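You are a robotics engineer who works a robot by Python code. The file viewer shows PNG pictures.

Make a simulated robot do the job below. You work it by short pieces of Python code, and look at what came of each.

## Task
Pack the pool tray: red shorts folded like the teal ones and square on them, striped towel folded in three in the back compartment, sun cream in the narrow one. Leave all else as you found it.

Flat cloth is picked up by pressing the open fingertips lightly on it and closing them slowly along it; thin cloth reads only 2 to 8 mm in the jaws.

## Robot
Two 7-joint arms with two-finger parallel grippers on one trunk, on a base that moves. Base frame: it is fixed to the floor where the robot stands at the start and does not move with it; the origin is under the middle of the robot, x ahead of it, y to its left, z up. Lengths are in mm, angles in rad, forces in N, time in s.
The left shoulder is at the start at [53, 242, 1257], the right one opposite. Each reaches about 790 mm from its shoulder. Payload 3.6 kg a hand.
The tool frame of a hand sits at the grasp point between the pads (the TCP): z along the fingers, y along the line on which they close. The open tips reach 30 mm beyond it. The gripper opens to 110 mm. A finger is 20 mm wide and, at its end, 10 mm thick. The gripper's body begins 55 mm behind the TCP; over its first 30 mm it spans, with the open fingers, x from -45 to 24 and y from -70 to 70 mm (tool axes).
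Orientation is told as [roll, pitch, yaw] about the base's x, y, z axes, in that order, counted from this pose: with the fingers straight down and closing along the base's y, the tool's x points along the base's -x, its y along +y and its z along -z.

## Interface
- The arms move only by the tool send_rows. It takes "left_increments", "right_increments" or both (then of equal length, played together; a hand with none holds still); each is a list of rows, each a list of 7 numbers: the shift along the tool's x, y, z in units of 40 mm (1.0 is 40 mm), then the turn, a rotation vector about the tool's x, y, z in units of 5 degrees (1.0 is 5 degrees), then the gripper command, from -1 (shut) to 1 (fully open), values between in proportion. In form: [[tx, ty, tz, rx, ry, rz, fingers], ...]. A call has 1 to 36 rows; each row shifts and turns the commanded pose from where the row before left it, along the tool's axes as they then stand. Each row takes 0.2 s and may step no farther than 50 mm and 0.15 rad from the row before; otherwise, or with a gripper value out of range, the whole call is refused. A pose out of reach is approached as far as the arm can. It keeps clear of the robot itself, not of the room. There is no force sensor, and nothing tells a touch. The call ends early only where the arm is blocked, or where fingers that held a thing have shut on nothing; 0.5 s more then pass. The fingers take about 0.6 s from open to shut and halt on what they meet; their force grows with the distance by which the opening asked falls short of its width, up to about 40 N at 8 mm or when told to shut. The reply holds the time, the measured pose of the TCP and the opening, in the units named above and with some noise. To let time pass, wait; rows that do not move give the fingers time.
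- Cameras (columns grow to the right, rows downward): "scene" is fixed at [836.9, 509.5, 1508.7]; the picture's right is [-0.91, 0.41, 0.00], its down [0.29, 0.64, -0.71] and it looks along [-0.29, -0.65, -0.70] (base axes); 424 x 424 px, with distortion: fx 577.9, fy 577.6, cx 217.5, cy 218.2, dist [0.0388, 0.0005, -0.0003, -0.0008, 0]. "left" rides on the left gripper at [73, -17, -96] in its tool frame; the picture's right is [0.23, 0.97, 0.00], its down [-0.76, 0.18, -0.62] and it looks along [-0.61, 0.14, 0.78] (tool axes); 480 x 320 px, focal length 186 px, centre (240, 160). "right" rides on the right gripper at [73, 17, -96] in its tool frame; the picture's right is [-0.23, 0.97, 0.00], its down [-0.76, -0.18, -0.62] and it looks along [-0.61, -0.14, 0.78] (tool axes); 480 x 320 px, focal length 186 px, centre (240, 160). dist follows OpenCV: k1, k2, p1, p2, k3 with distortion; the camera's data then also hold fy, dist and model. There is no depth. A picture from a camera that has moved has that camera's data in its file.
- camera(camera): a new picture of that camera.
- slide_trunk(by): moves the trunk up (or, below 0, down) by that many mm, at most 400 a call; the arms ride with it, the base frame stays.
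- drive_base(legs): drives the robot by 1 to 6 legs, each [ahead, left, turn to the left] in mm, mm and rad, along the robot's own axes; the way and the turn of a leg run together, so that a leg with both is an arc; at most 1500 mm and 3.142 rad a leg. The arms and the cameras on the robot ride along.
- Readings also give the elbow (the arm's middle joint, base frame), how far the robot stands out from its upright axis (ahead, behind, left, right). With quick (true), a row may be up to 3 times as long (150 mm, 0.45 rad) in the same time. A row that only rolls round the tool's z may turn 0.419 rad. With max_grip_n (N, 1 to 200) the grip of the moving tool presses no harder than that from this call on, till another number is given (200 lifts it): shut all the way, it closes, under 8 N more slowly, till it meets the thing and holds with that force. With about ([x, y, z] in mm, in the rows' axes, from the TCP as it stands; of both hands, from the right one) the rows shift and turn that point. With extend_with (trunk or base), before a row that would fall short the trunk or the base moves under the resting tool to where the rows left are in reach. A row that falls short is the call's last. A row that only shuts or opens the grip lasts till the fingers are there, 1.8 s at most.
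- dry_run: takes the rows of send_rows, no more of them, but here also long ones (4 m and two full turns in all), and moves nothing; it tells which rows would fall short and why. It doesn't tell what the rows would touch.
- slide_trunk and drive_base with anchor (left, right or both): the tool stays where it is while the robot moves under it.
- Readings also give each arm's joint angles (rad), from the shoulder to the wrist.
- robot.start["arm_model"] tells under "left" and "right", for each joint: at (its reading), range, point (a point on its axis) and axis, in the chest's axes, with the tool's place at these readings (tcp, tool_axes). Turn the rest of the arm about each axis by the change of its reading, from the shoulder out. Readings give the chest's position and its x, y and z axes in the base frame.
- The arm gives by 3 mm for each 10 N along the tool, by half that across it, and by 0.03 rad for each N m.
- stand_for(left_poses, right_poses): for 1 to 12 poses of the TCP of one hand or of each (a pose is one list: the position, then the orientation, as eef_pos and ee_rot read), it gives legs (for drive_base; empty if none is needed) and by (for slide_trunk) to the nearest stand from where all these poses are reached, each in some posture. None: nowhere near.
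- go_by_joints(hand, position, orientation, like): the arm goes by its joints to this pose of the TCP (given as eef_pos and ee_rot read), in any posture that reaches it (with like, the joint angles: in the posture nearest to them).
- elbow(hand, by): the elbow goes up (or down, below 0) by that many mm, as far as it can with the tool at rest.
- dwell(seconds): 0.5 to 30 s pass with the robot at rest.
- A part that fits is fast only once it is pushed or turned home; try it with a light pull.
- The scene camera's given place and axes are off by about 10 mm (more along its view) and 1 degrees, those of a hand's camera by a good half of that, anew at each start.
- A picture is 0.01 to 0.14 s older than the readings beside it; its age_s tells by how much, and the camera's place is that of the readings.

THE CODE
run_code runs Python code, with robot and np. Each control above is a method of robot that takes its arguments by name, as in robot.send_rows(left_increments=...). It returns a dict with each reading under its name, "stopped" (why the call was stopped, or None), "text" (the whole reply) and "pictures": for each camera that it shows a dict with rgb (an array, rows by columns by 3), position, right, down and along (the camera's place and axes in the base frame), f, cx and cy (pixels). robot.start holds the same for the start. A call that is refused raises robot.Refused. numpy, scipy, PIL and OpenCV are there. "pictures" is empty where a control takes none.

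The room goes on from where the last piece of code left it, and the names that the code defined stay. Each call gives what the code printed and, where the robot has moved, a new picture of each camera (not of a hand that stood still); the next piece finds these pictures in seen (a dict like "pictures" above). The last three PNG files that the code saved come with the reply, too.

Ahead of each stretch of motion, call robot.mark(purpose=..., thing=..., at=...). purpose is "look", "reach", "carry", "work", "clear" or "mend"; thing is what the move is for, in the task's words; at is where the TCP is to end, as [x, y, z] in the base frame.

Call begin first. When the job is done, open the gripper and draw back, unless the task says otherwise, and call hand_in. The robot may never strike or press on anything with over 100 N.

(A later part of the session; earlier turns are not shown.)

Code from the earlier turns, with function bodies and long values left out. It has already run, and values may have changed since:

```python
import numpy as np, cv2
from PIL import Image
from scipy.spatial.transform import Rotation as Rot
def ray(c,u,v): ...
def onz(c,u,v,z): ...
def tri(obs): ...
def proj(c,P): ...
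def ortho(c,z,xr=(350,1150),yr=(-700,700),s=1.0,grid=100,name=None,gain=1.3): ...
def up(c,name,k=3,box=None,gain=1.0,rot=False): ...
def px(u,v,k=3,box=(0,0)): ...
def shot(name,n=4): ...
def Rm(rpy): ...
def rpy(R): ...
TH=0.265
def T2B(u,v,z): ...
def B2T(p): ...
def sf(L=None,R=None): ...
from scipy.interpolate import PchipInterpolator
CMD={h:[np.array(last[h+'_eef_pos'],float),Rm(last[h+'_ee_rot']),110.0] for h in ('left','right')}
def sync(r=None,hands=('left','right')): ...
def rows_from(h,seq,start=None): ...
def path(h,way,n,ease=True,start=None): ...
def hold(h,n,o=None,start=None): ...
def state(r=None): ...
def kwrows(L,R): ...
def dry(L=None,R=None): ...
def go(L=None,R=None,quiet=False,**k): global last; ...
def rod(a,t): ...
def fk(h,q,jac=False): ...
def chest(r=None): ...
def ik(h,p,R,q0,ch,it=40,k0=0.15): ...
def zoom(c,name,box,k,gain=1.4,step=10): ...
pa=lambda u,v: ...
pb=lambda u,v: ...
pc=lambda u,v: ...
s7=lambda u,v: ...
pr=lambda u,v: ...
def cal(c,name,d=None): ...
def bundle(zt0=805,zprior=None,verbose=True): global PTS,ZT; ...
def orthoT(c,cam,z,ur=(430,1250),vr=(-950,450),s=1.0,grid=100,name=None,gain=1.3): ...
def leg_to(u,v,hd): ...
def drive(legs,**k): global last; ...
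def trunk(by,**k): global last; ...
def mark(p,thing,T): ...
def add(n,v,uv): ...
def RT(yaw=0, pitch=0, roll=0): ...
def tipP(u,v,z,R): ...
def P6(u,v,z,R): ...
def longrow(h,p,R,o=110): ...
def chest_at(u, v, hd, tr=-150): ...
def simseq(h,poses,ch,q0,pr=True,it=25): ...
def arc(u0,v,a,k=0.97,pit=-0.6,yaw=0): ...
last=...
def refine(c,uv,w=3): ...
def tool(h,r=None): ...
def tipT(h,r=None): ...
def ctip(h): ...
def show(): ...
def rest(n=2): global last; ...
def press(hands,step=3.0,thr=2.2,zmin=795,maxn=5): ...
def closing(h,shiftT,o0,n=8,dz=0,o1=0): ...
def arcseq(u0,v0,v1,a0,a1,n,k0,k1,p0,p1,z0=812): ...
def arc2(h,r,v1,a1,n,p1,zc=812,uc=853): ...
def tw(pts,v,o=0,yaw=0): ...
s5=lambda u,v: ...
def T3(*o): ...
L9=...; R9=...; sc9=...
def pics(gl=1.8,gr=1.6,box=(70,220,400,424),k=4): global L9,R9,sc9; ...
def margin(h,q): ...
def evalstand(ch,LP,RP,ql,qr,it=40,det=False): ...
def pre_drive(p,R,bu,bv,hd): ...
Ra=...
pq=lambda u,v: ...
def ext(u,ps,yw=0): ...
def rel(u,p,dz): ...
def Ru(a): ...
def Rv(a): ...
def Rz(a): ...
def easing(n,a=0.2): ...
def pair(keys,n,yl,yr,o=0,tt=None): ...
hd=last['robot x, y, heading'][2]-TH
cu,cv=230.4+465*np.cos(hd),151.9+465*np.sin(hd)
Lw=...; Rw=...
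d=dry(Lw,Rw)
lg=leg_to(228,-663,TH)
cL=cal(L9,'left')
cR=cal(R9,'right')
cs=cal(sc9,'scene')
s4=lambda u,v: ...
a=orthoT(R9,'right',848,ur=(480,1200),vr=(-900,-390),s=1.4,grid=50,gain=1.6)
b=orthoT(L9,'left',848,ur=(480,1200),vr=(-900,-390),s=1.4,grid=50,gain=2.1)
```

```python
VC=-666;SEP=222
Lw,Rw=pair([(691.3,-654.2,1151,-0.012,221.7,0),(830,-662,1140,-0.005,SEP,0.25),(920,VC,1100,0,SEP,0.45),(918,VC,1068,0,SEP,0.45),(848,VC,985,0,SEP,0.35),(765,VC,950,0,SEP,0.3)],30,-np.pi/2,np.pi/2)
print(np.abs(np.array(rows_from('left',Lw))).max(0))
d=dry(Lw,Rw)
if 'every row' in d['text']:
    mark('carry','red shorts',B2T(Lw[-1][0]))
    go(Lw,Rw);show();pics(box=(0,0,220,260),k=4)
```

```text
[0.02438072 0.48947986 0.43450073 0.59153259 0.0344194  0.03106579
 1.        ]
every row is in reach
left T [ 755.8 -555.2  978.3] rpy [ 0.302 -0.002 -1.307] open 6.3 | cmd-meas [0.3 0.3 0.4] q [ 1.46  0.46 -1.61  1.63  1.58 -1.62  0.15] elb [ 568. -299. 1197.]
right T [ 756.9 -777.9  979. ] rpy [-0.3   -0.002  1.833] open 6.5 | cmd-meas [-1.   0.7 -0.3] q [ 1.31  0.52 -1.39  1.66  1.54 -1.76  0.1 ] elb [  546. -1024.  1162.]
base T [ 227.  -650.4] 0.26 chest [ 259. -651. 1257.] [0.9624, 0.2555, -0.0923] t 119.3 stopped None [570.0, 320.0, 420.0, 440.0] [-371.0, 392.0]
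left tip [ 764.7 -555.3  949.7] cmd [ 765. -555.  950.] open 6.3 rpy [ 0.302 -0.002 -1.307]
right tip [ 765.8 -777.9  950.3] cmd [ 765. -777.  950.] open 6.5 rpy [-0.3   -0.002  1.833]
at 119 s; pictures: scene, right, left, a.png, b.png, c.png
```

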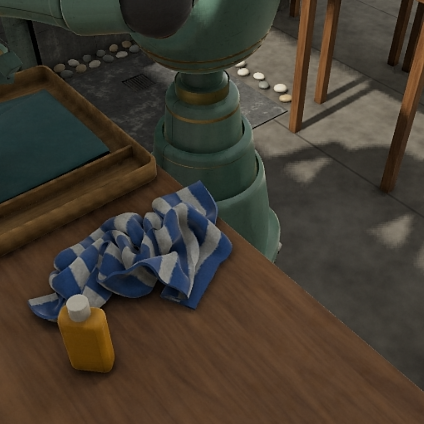

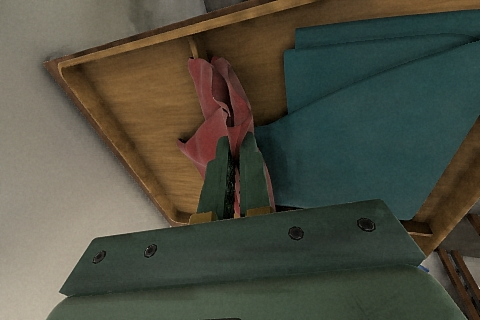

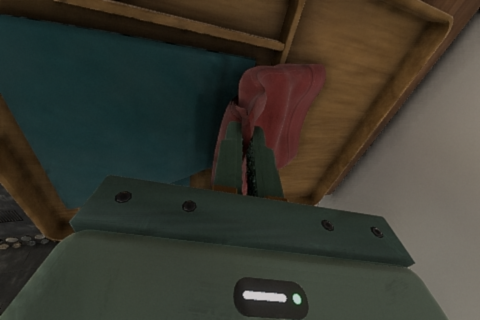

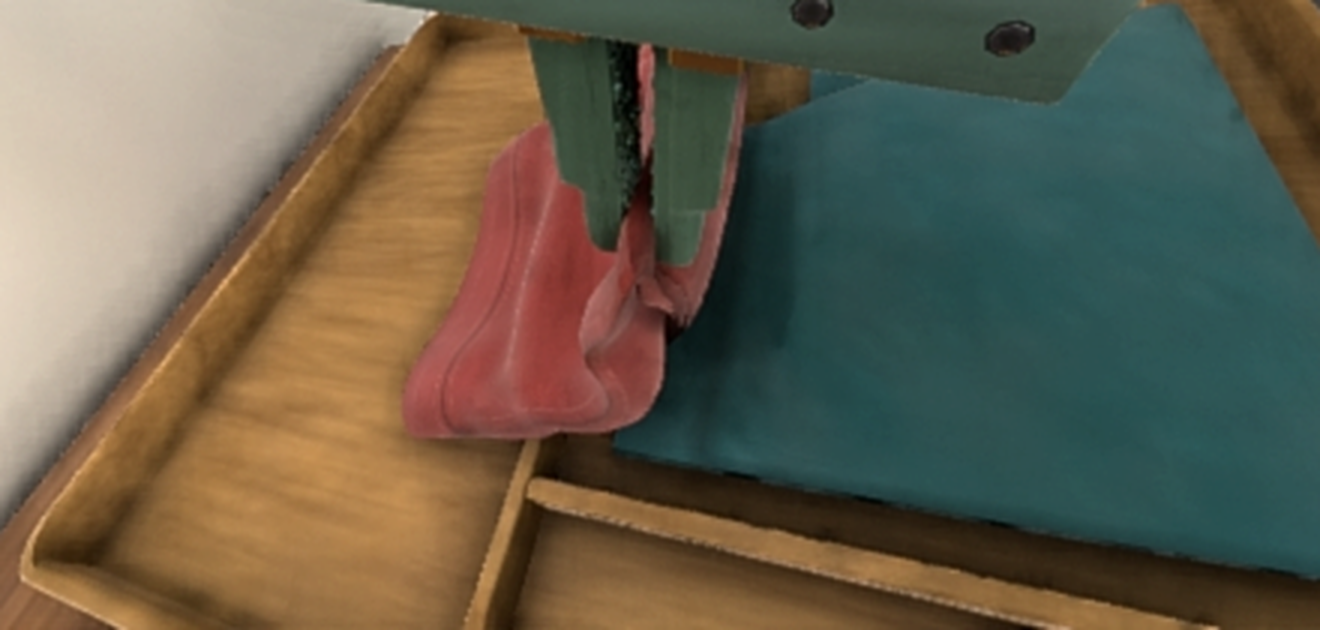

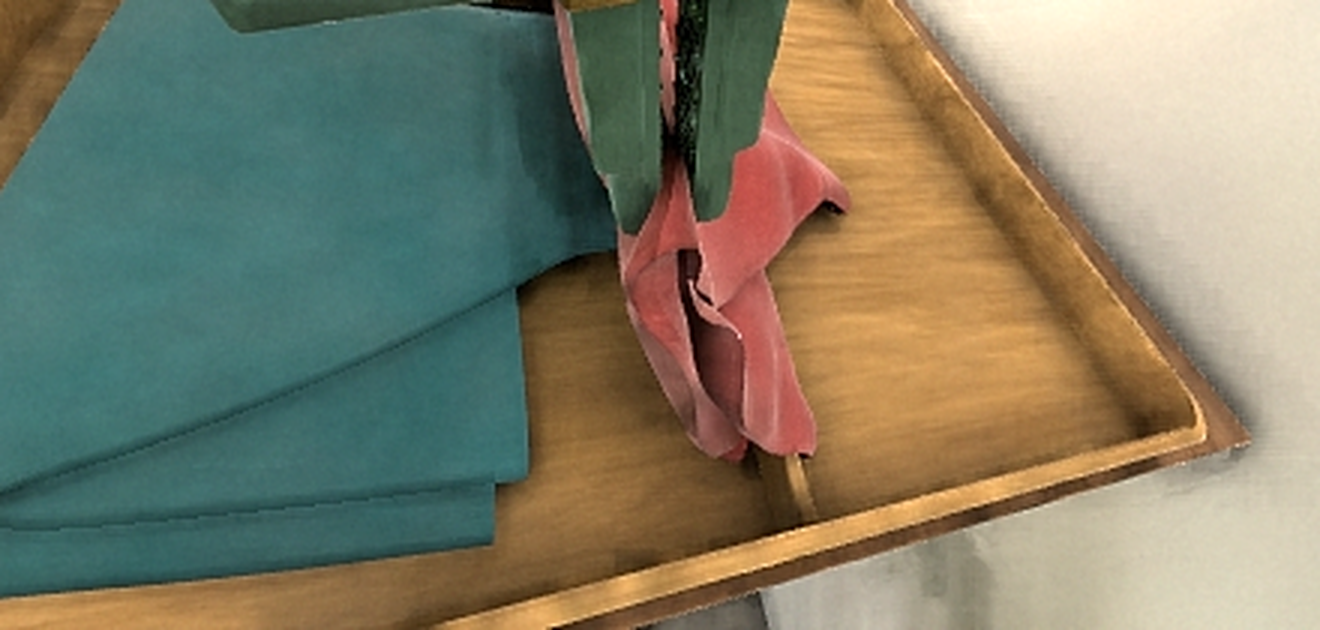

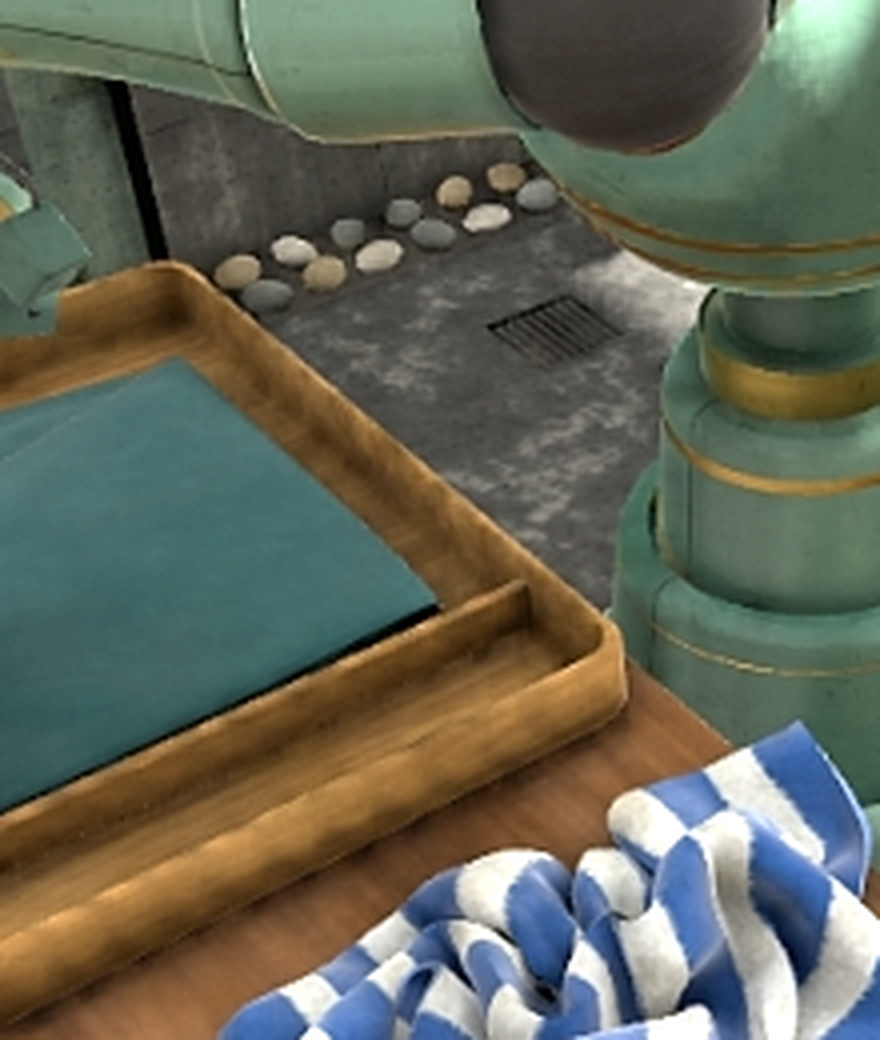

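```python
Lw,Rw=pair([(765,VC,950,0,SEP,0.3),(700,VC,925,0,SEP,0.33),(635,VC,893,0,SEP,0.36)],9,-np.pi/2,np.pi/2)
d=dry(Lw,Rw)
if 'every row' in d['text']:
    mark('carry','red shorts',B2T(Lw[-1][0]))
    go(Lw,Rw,quiet=True);show();pics(box=(0,0,220,260),k=4)
```

```text
every row is in reach
left tip [ 634.5 -554.9  893.2] cmd [ 635. -555.  893.] open 6.3 rpy [ 0.358  0.003 -1.304]
right tip [ 634.6 -777.6  892.6] cmd [ 635. -777.  893.] open 6.5 rpy [-0.36   0.004  1.834]
at 122 s; pictures: scene, right, left, a.png, b.png, c.png
```

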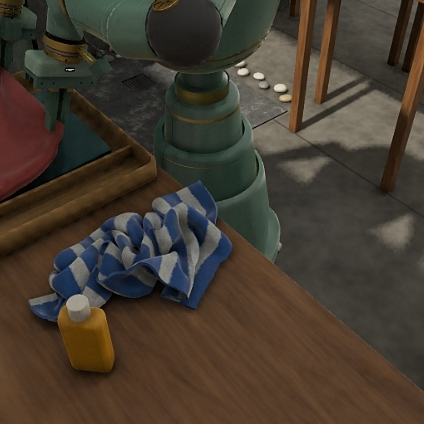

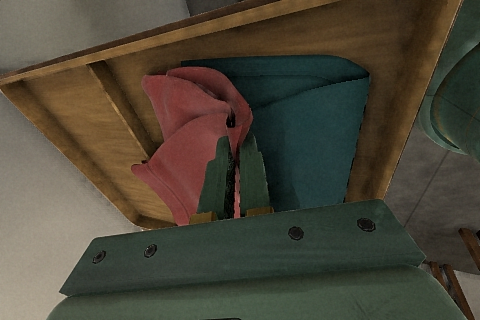

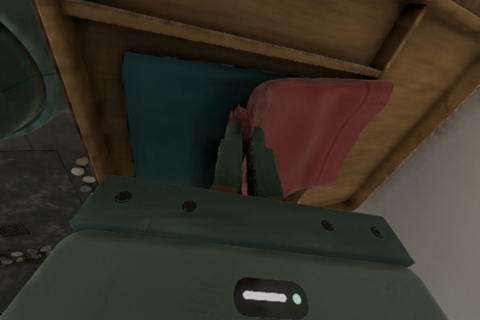

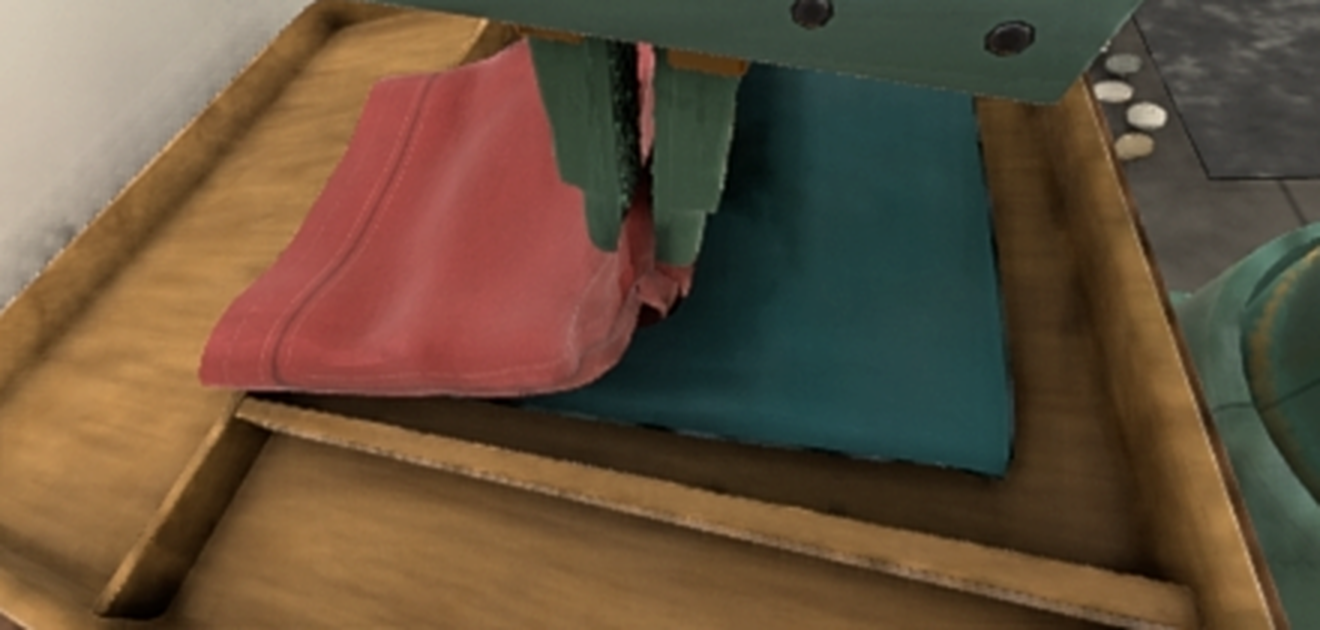

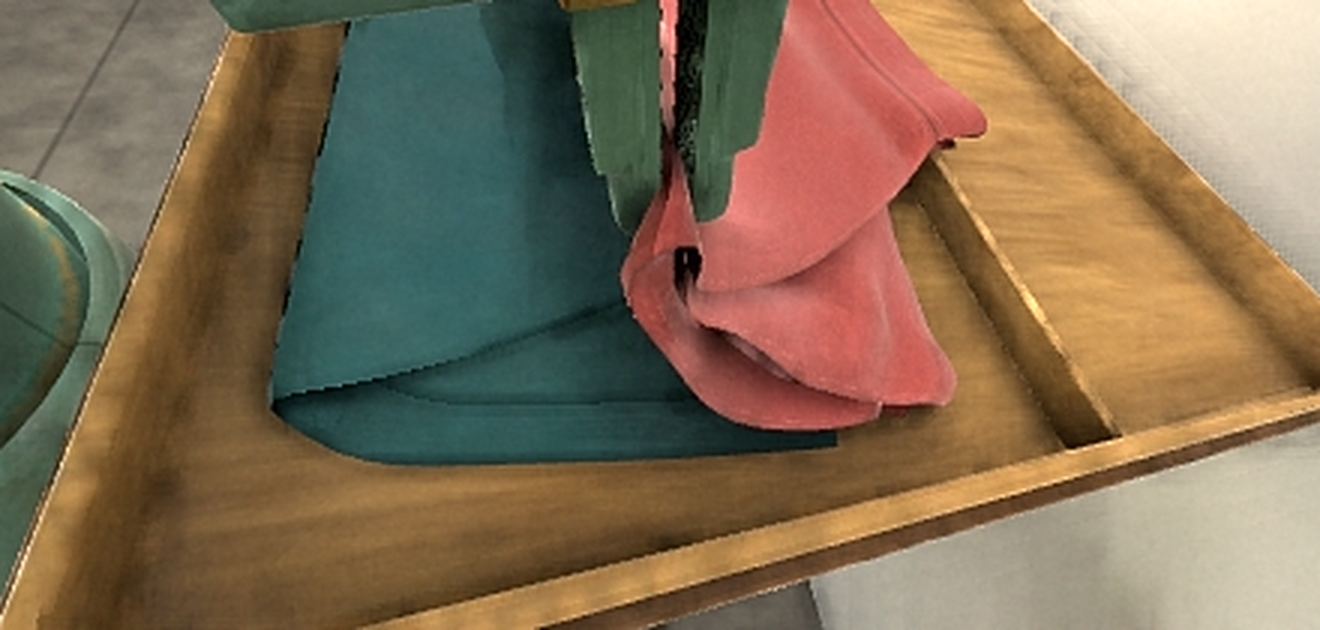

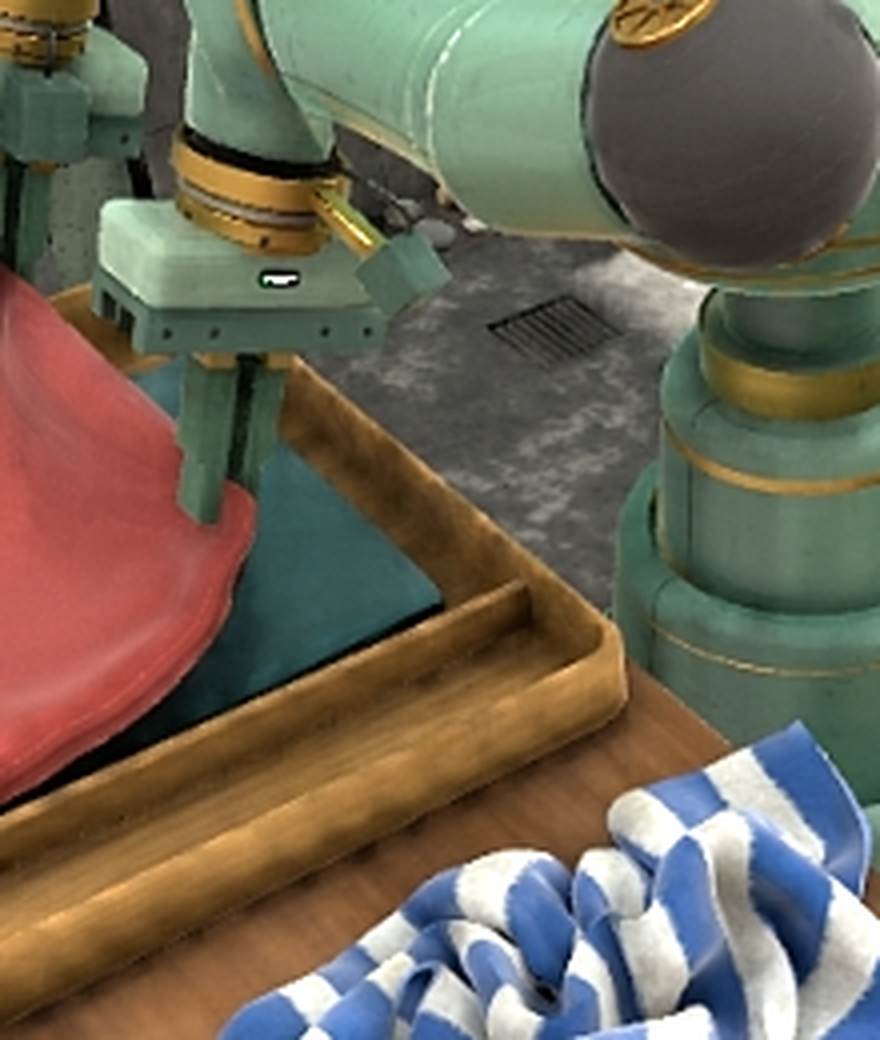

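```python
cL=cal(L9,'left');cR=cal(R9,'right')
print('waist outer',T3((cL,*pq(372,85)),(cR,*pq(985,128))))
for z in (825,835,845):
    print(z,'seam waist',B2T(onz(cL,*pq(200,384),z)).round(),'seam mid',B2T(onz(cL,*pq(450,394),z)).round())
for uv in [(880,412),(950,402),(790,430),(837,444)]:print(uv,B2T(onz(cR,*pq(*uv),816)).round(),B2T(onz(cR,*pq(*uv),826)).round())
print('teal NL',B2T(onz(cL,*pq(1005,474),820)).round(),'teal NR',B2T(onz(cR,*pq(272,400),820)).round())
```

```text
waist outer (array([ 886.8, -690.9,  850.4]), [2.9, 2.9])
825 seam waist [ 898. -505.  825.] seam mid [ 741. -519.  825.]
835 seam waist [ 881. -504.  835.] seam mid [ 732. -517.  835.]
845 seam waist [ 863. -502.  845.] seam mid [ 723. -515.  845.]
(880, 412) [ 744. -827.  816.] [ 735. -829.  826.]
(950, 402) [ 783. -828.  816.] [ 771. -829.  826.]
(790, 430) [ 700. -827.  816.] [ 693. -829.  826.]
(837, 444) [ 718. -835.  816.] [ 710. -836.  826.]
teal NL [ 547. -523.  820.] teal NR [ 539. -799.  820.]
at 122 s; pictures: none, as the robot has not moved
```

```python
Lw,Rw=pair([(635,VC,893,0,SEP,0.36),(590,VC-10,868,0,SEP+1,0.45),(562,VC-11,845,-0.01,SEP+1,0.55)],8,-np.pi/2,np.pi/2)
L2_,R2_=pair([(562,VC-11,845,-0.01,SEP+1,0.55),(566,VC-11,850,-0.01,SEP+1,0.5)],4,-np.pi/2,np.pi/2)
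L2_=[(p,R,o) for (p,R,_),o in zip(L2_,(18,30,38,38))];R2_=[(p,R,o) for (p,R,_),o in zip(R2_,(18,30,38,38))]
d=dry(Lw+L2_,Rw+R2_)
if 'every row' in d['text']:
    mark('carry','red shorts',B2T(Lw[-1][0]))
    go(Lw+Lw[-1:],Rw+Rw[-1:],quiet=True);show()
    mark('clear','red shorts',B2T(L2_[-1][0]))
    go(L2_,R2_,quiet=True);show();pics(box=(0,0,220,260),k=4)
```

```text
every row is in reach
left tip [ 562.2 -565.5  844.9] cmd [ 563.1 -565.5  845. ] open 6.3 rpy [ 0.55   0.004 -1.316]
right tip [ 560.9 -789.1  845.5] cmd [ 560.9 -788.5  845. ] open 6.5 rpy [-0.551 -0.003  1.829]
left tip [ 566.6 -565.   850.4] cmd [ 567.1 -565.5  850. ] open 38.4 rpy [ 0.499  0.    -1.314]
right tip [ 565.  -789.   849.5] cmd [ 564.9 -788.5  850. ] open 37.4 rpy [-0.506 -0.004  1.829]
at 126 s; pictures: scene, right, left, a.png, b.png, c.png
```

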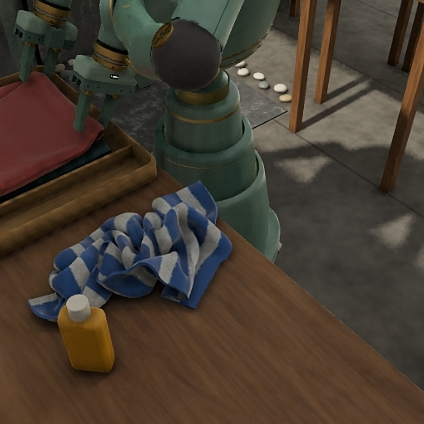

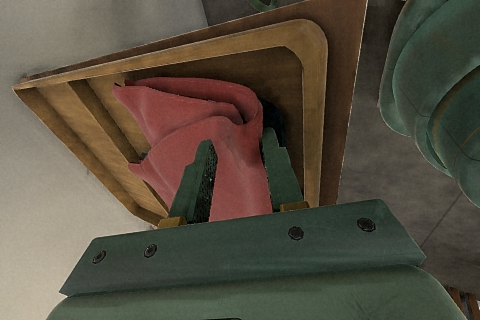

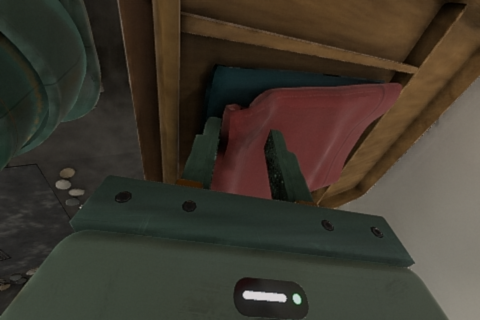

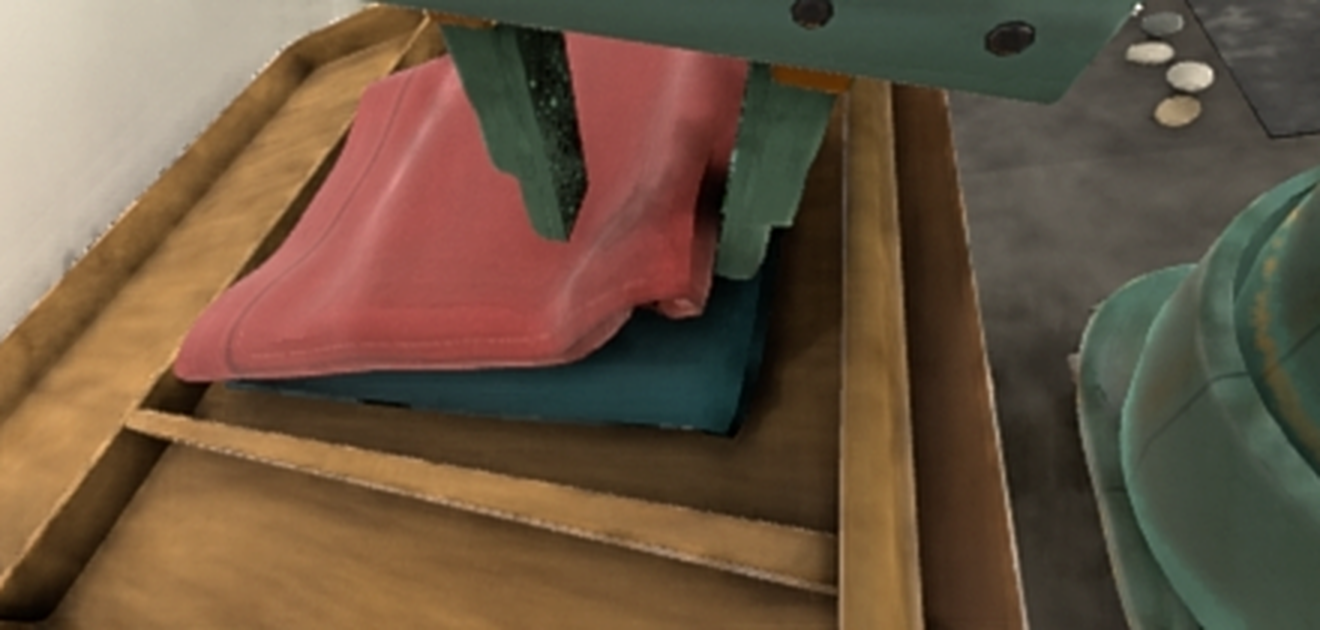

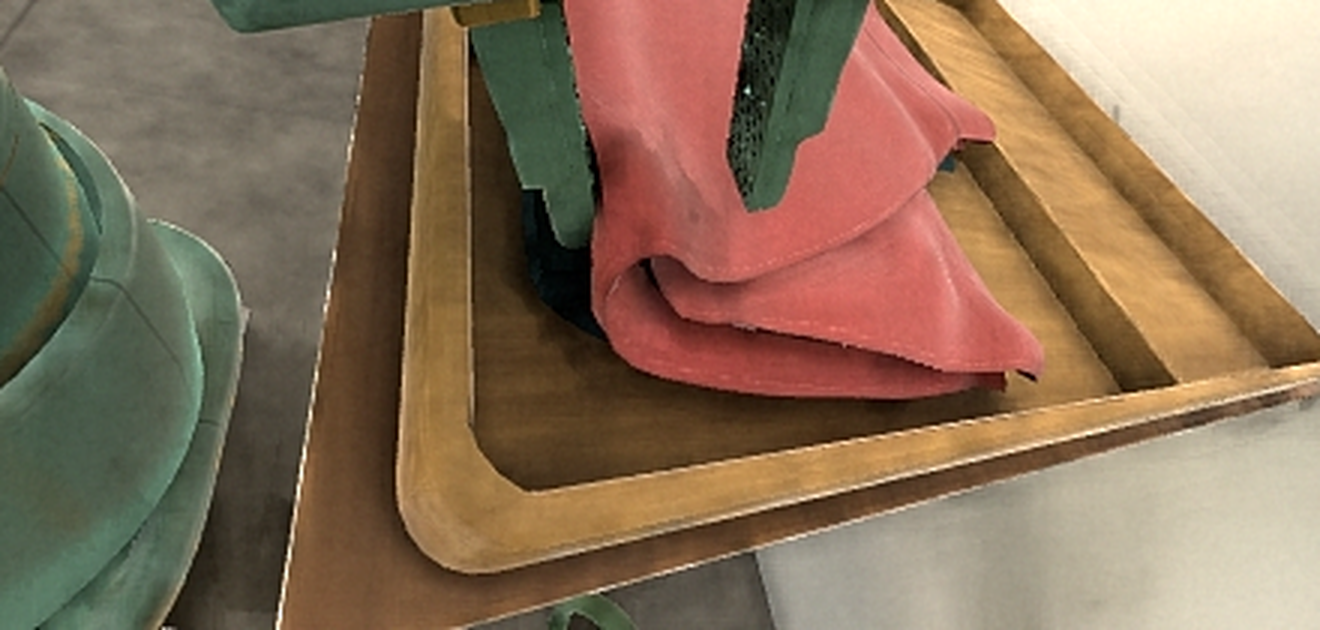

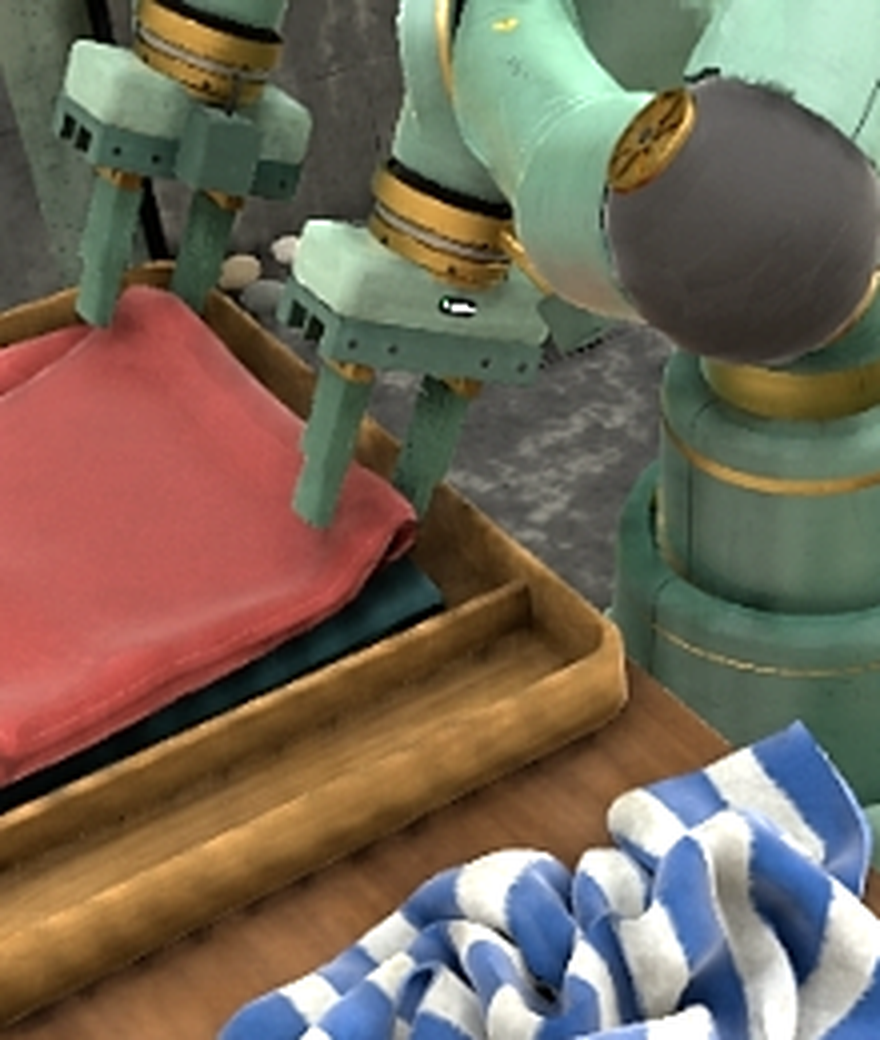

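```python
Lw=path('left',[(tipP(543,-565,885,Rv(-0.5)@RT(-np.pi/2)),Rv(-0.5)@RT(-np.pi/2),42),(tipP(640,-470,1080,RT(-np.pi/2)),RT(-np.pi/2),70)],12)
Rw=path('right',[(tipP(541,-789,885,Rv(-0.5)@RT(np.pi/2)),Rv(-0.5)@RT(np.pi/2),42),(tipP(620,-790,1080,RT(np.pi/2-0.3)),RT(np.pi/2-0.3),70)],12)
print(np.array(rows_from('left',Lw))[0].round(2))
d=dry(Lw,Rw)
if 'every row' in d['text']:
    mark('clear','red shorts',B2T(Lw[-1][0]))
    go(Lw,Rw,quiet=True);show();pics(box=(0,0,220,260),k=4)
    a=orthoT(R9,'right',828,ur=(480,950),vr=(-900,-400),s=1.5,grid=50,gain=1.6);b=orthoT(L9,'left',828,ur=(480,950),vr=(-900,-400),s=1.5,grid=50,gain=2.1)
    Image.fromarray(np.hstack([b,a])).save('d.png')
```

```text
[-0.01 -0.04 -0.16 -0.    0.01 -0.01 -0.3 ]
every row is in reach
left tip [ 638.4 -470.2 1080.3] cmd [ 640. -470. 1080.] open 69.7 rpy [ 0.003 -0.002 -1.307]
right tip [ 620.5 -790.6 1079.9] cmd [ 620. -790. 1080.] open 70.5 rpy [-0.002 -0.003  1.534]
at 132 s; pictures: scene, right, left, b.png, c.png, d.png
```

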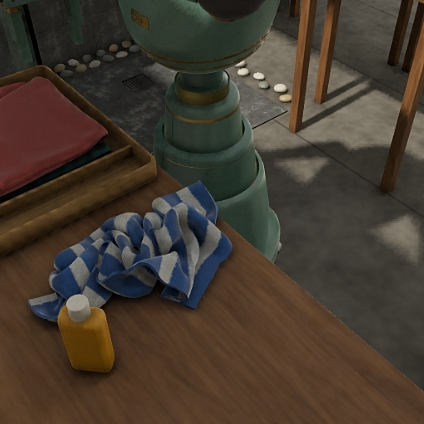

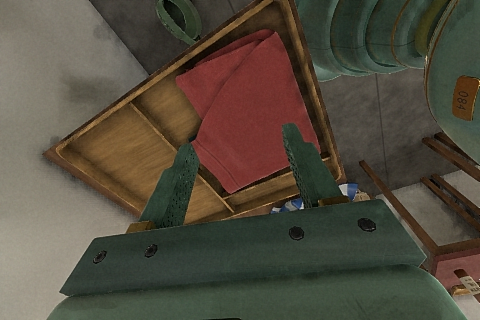

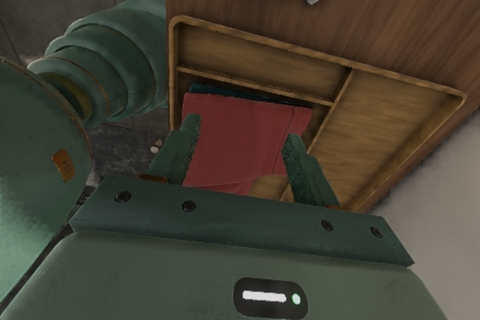

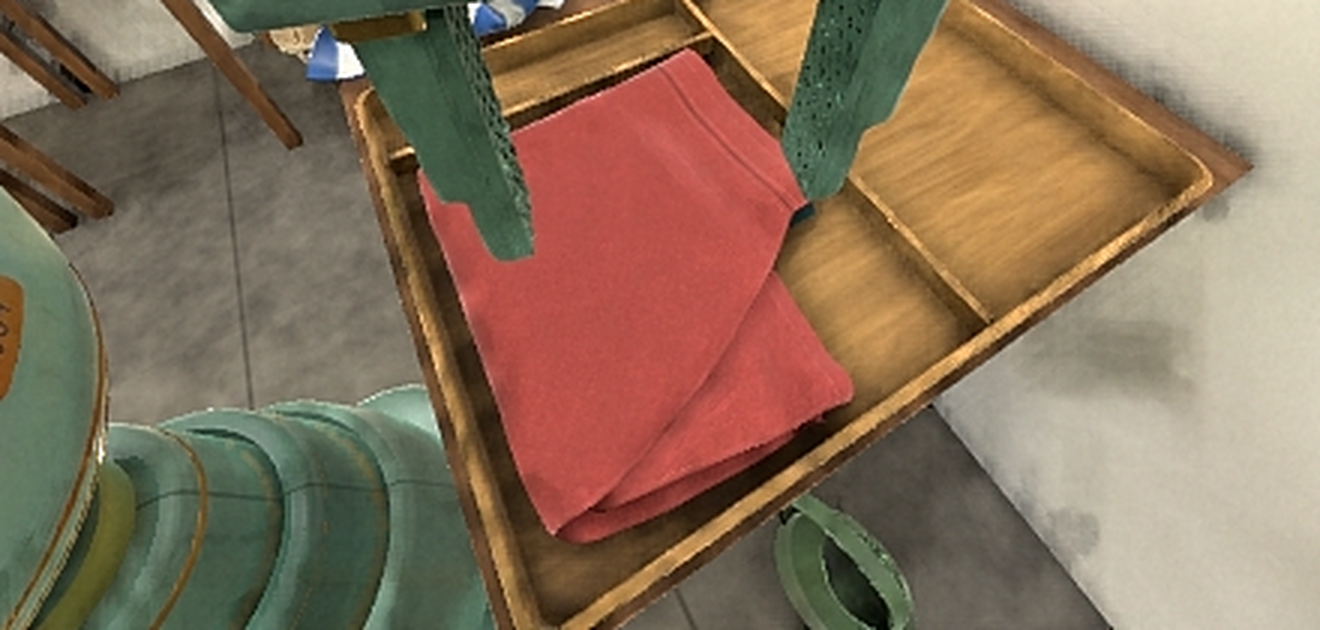

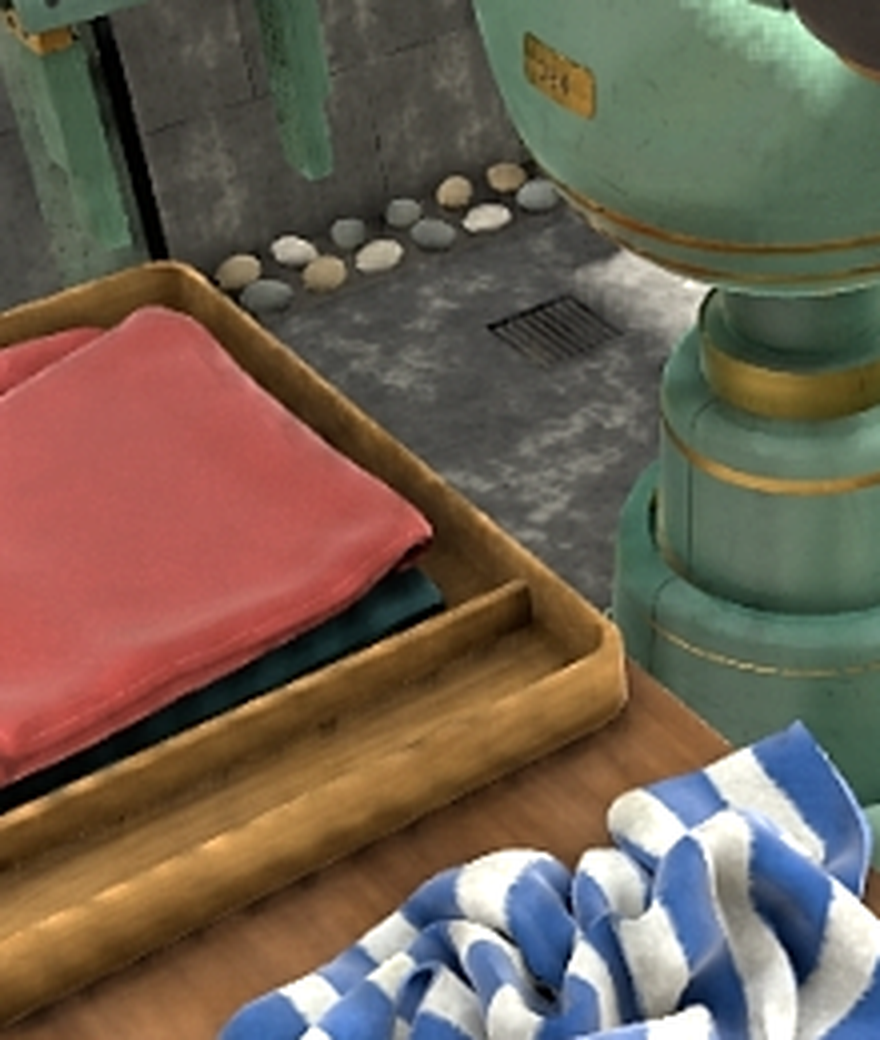

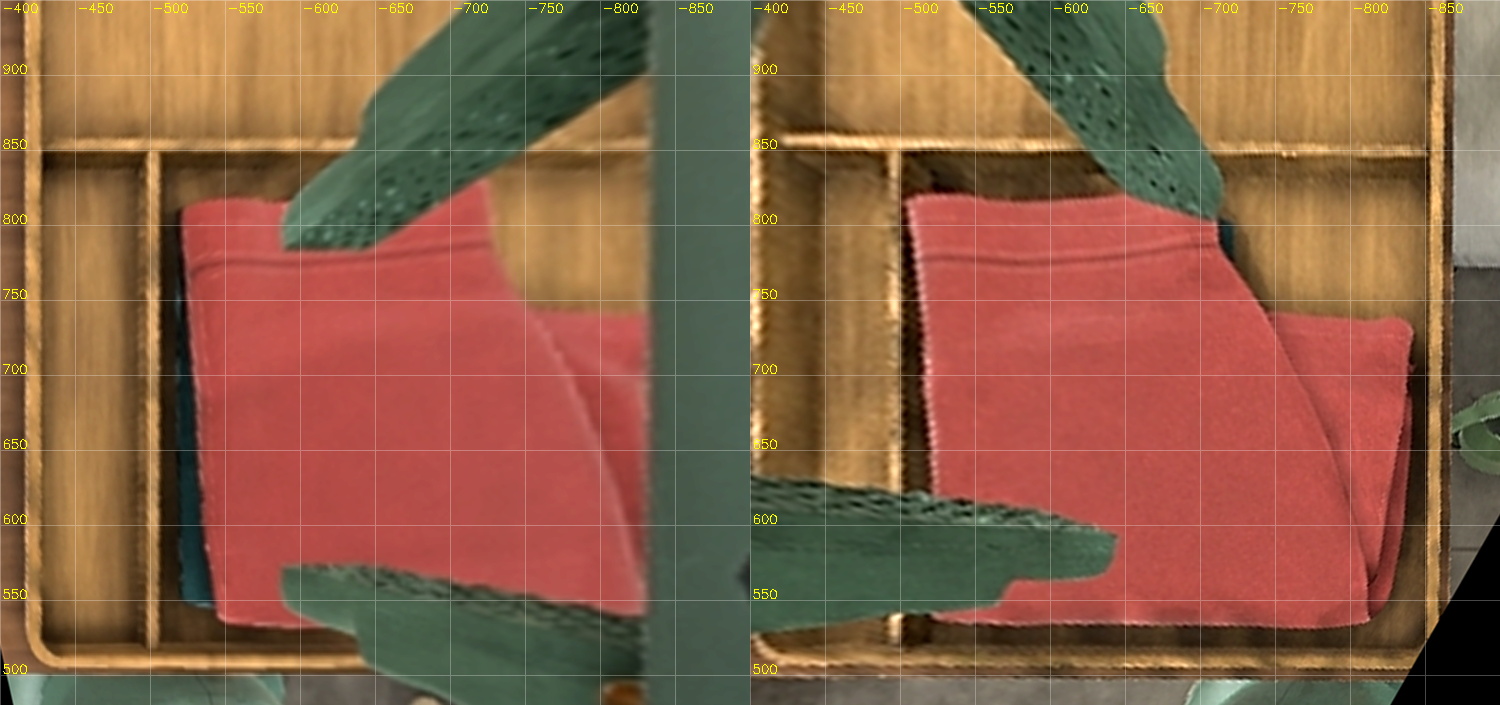

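```python
sct=shot('scene',12)
up(sct,'a.png',gain=1.7,k=7,box=(20,170,240,335))
up(Ra,'b.png',gain=1.5,k=7,rot=True,box=(0,40,220,220))
cs=cal(sct,'scene')
```

```text
at 132 s; pictures: a.png, b.png
```

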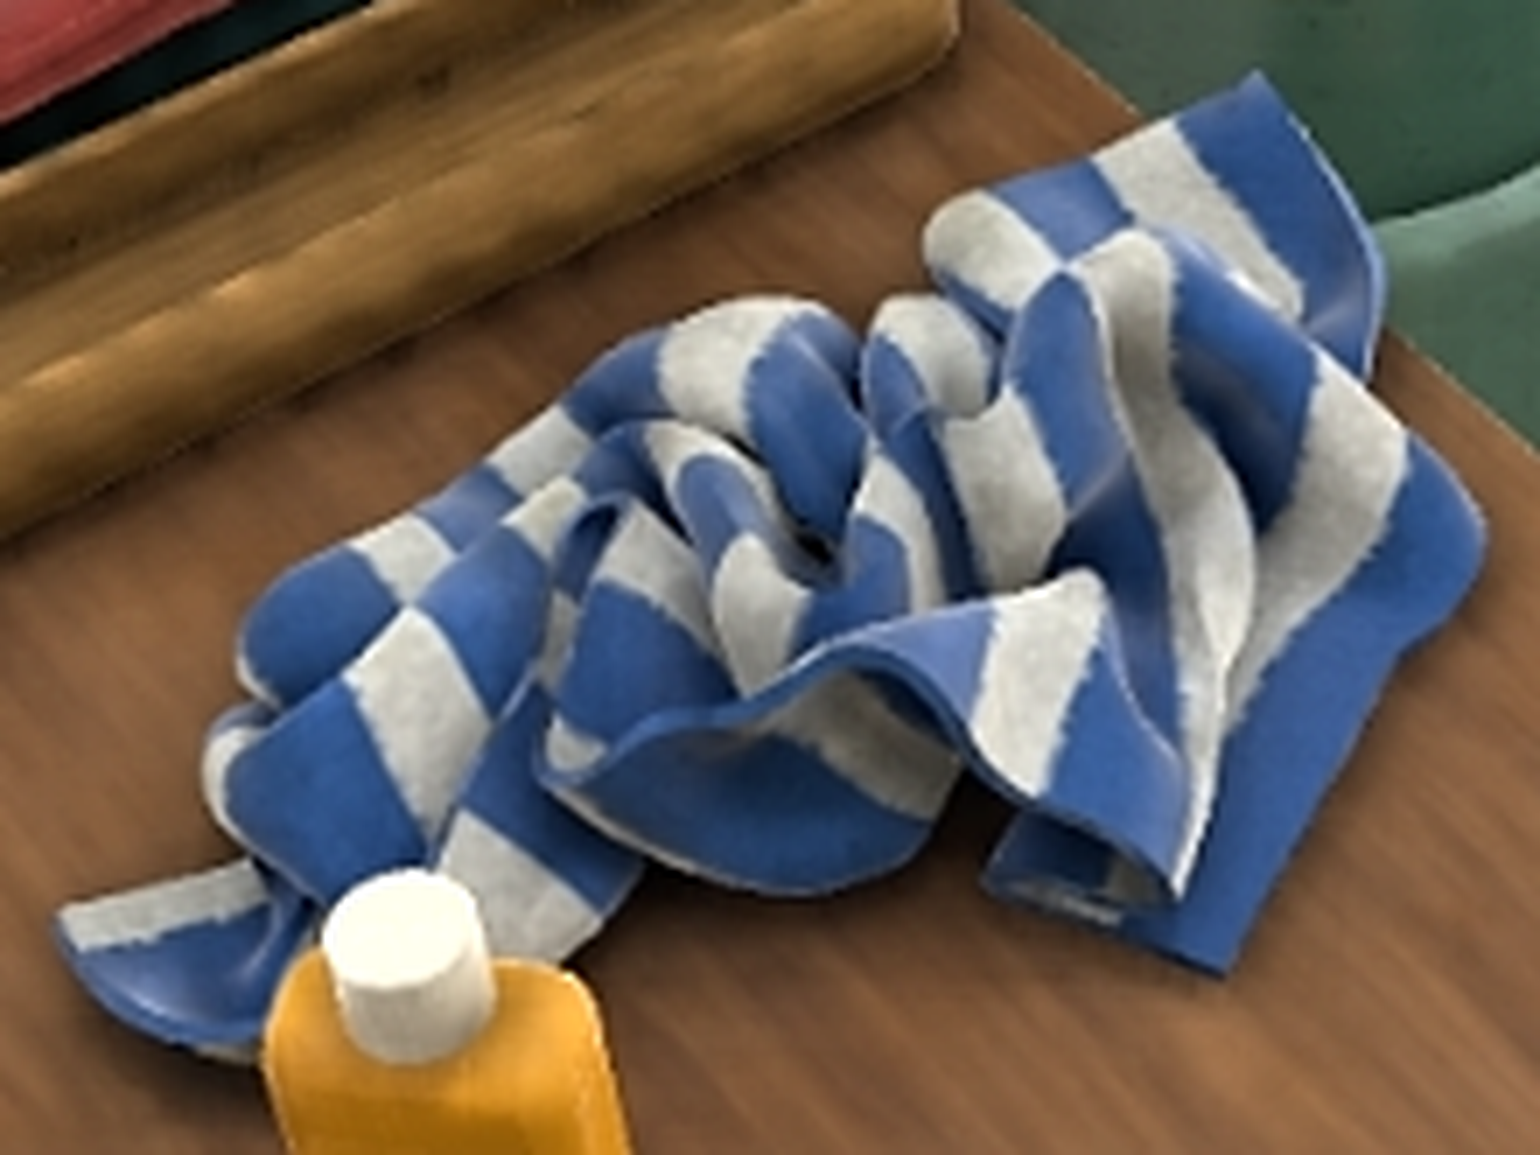

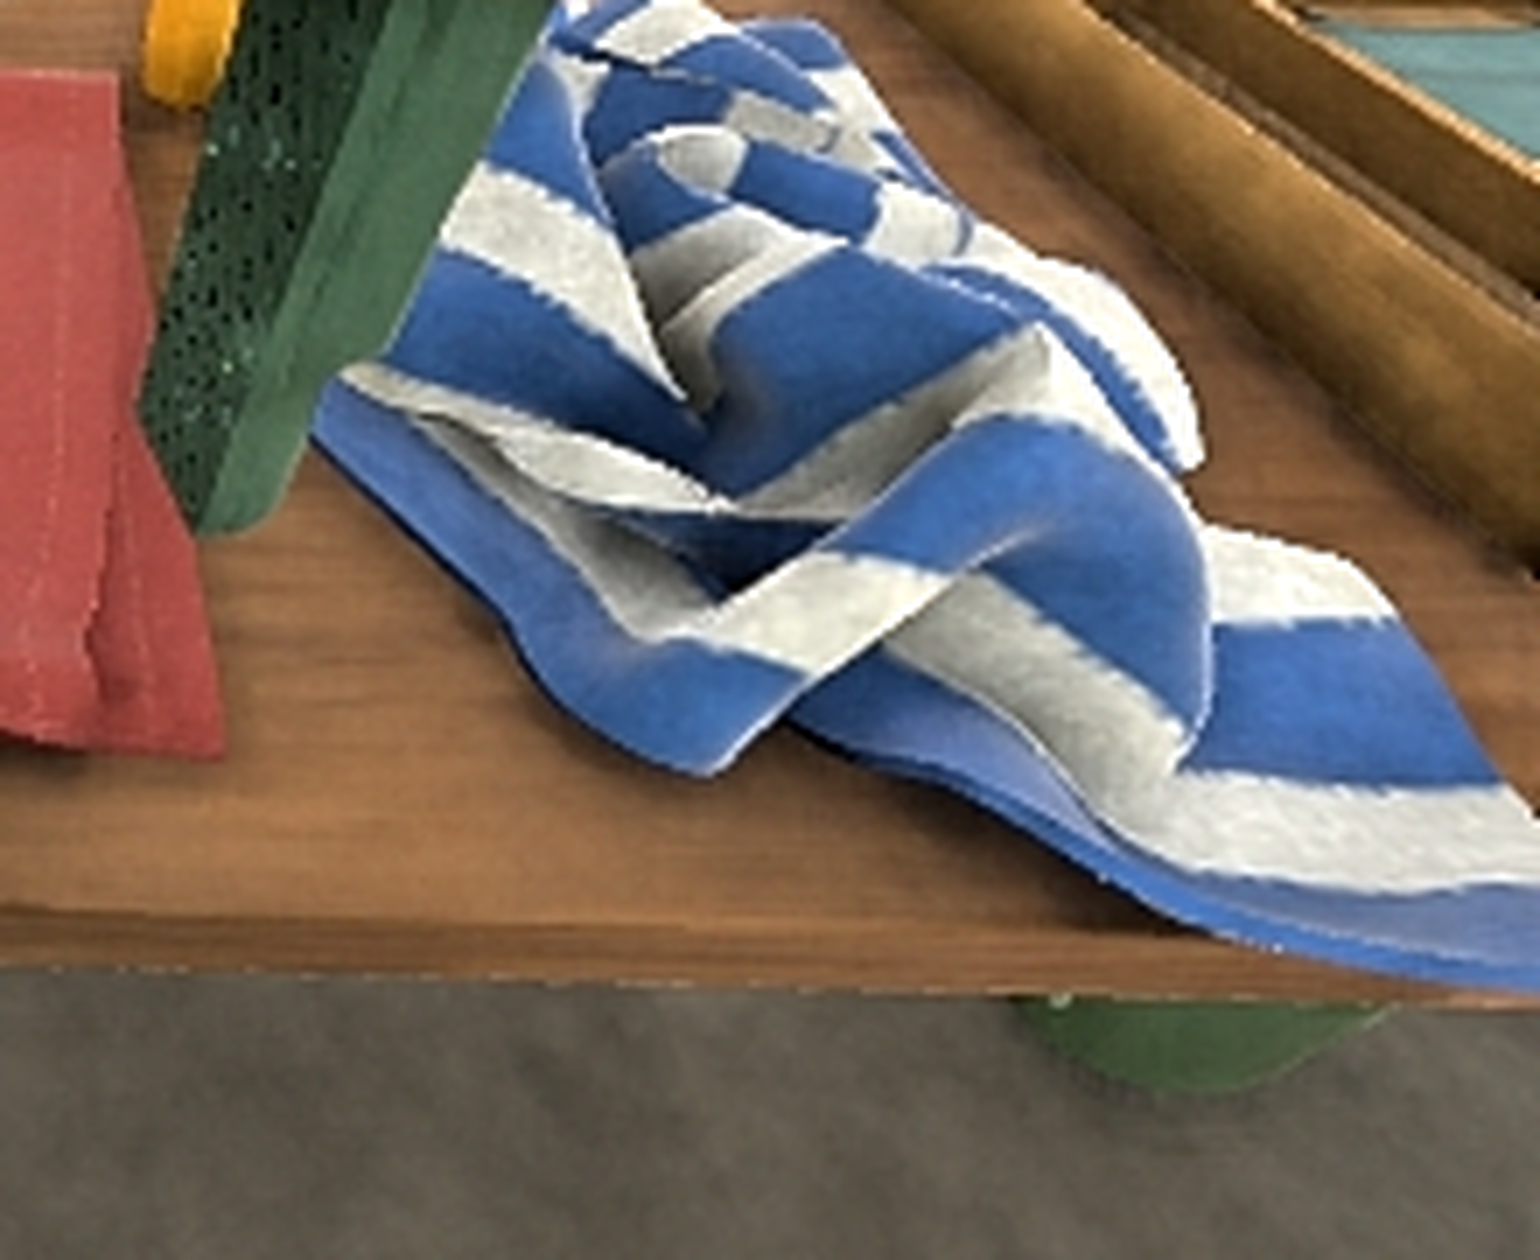

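```python
mark('reach','striped towel',(561,-85,1110))
drive([leg_to(150,-262,TH)]);show()
Lt=shot('left',6);Rt=shot('right',6);sct=shot('scene',6)
up(Lt,'a.png',rot=True,gain=1.8,k=4,box=(60,0,420,210));up(Rt,'b.png',rot=True,gain=1.5,k=4,box=(60,0,420,210))
a=orthoT(Rt,'right',812,ur=(430,880),vr=(-450,-80),s=2,grid=50,gain=1.6);b=orthoT(Lt,'left',812,ur=(430,880),vr=(-450,-80),s=2,grid=50,gain=2.1)
Image.fromarray(np.hstack([b,a])).save('c.png')
```

```text
left T [ 560.7  -80.7 1110.5] rpy [ 0.005 -0.002 -1.3  ] open 69.7 | cmd-meas [0. 0. 0.] q [ 1.56  0.78 -1.29  2.04  2.39 -2.23  0.48] elb [ 442.  177. 1238.]
right T [ 544.2 -400.8 1109.2] rpy [-0.004 -0.004  1.543] open 70.5 | cmd-meas [0. 0. 0.] q [ 1.56  0.65 -1.3   2.06  2.39 -2.24  0.92] elb [ 466. -672. 1237.]
base T [ 147.6 -265. ] 0.268 chest [ 182. -265. 1258.] [0.9605, 0.2626, -0.0919] t 135.6 stopped None [470.0, 330.0, 510.0, 480.0] [-371.0, 392.0]
left tip [ 560.9  -80.7 1080.5] cmd [ 560.9  -80.7 1080.5] open 69.7 rpy [ 0.005 -0.002 -1.3  ]
right tip [ 544.4 -400.7 1079.2] cmd [ 544.4 -400.7 1079.2] open 70.5 rpy [-0.004 -0.004  1.543]
at 136 s; pictures: scene, right, left, a.png, b.png, c.png
```

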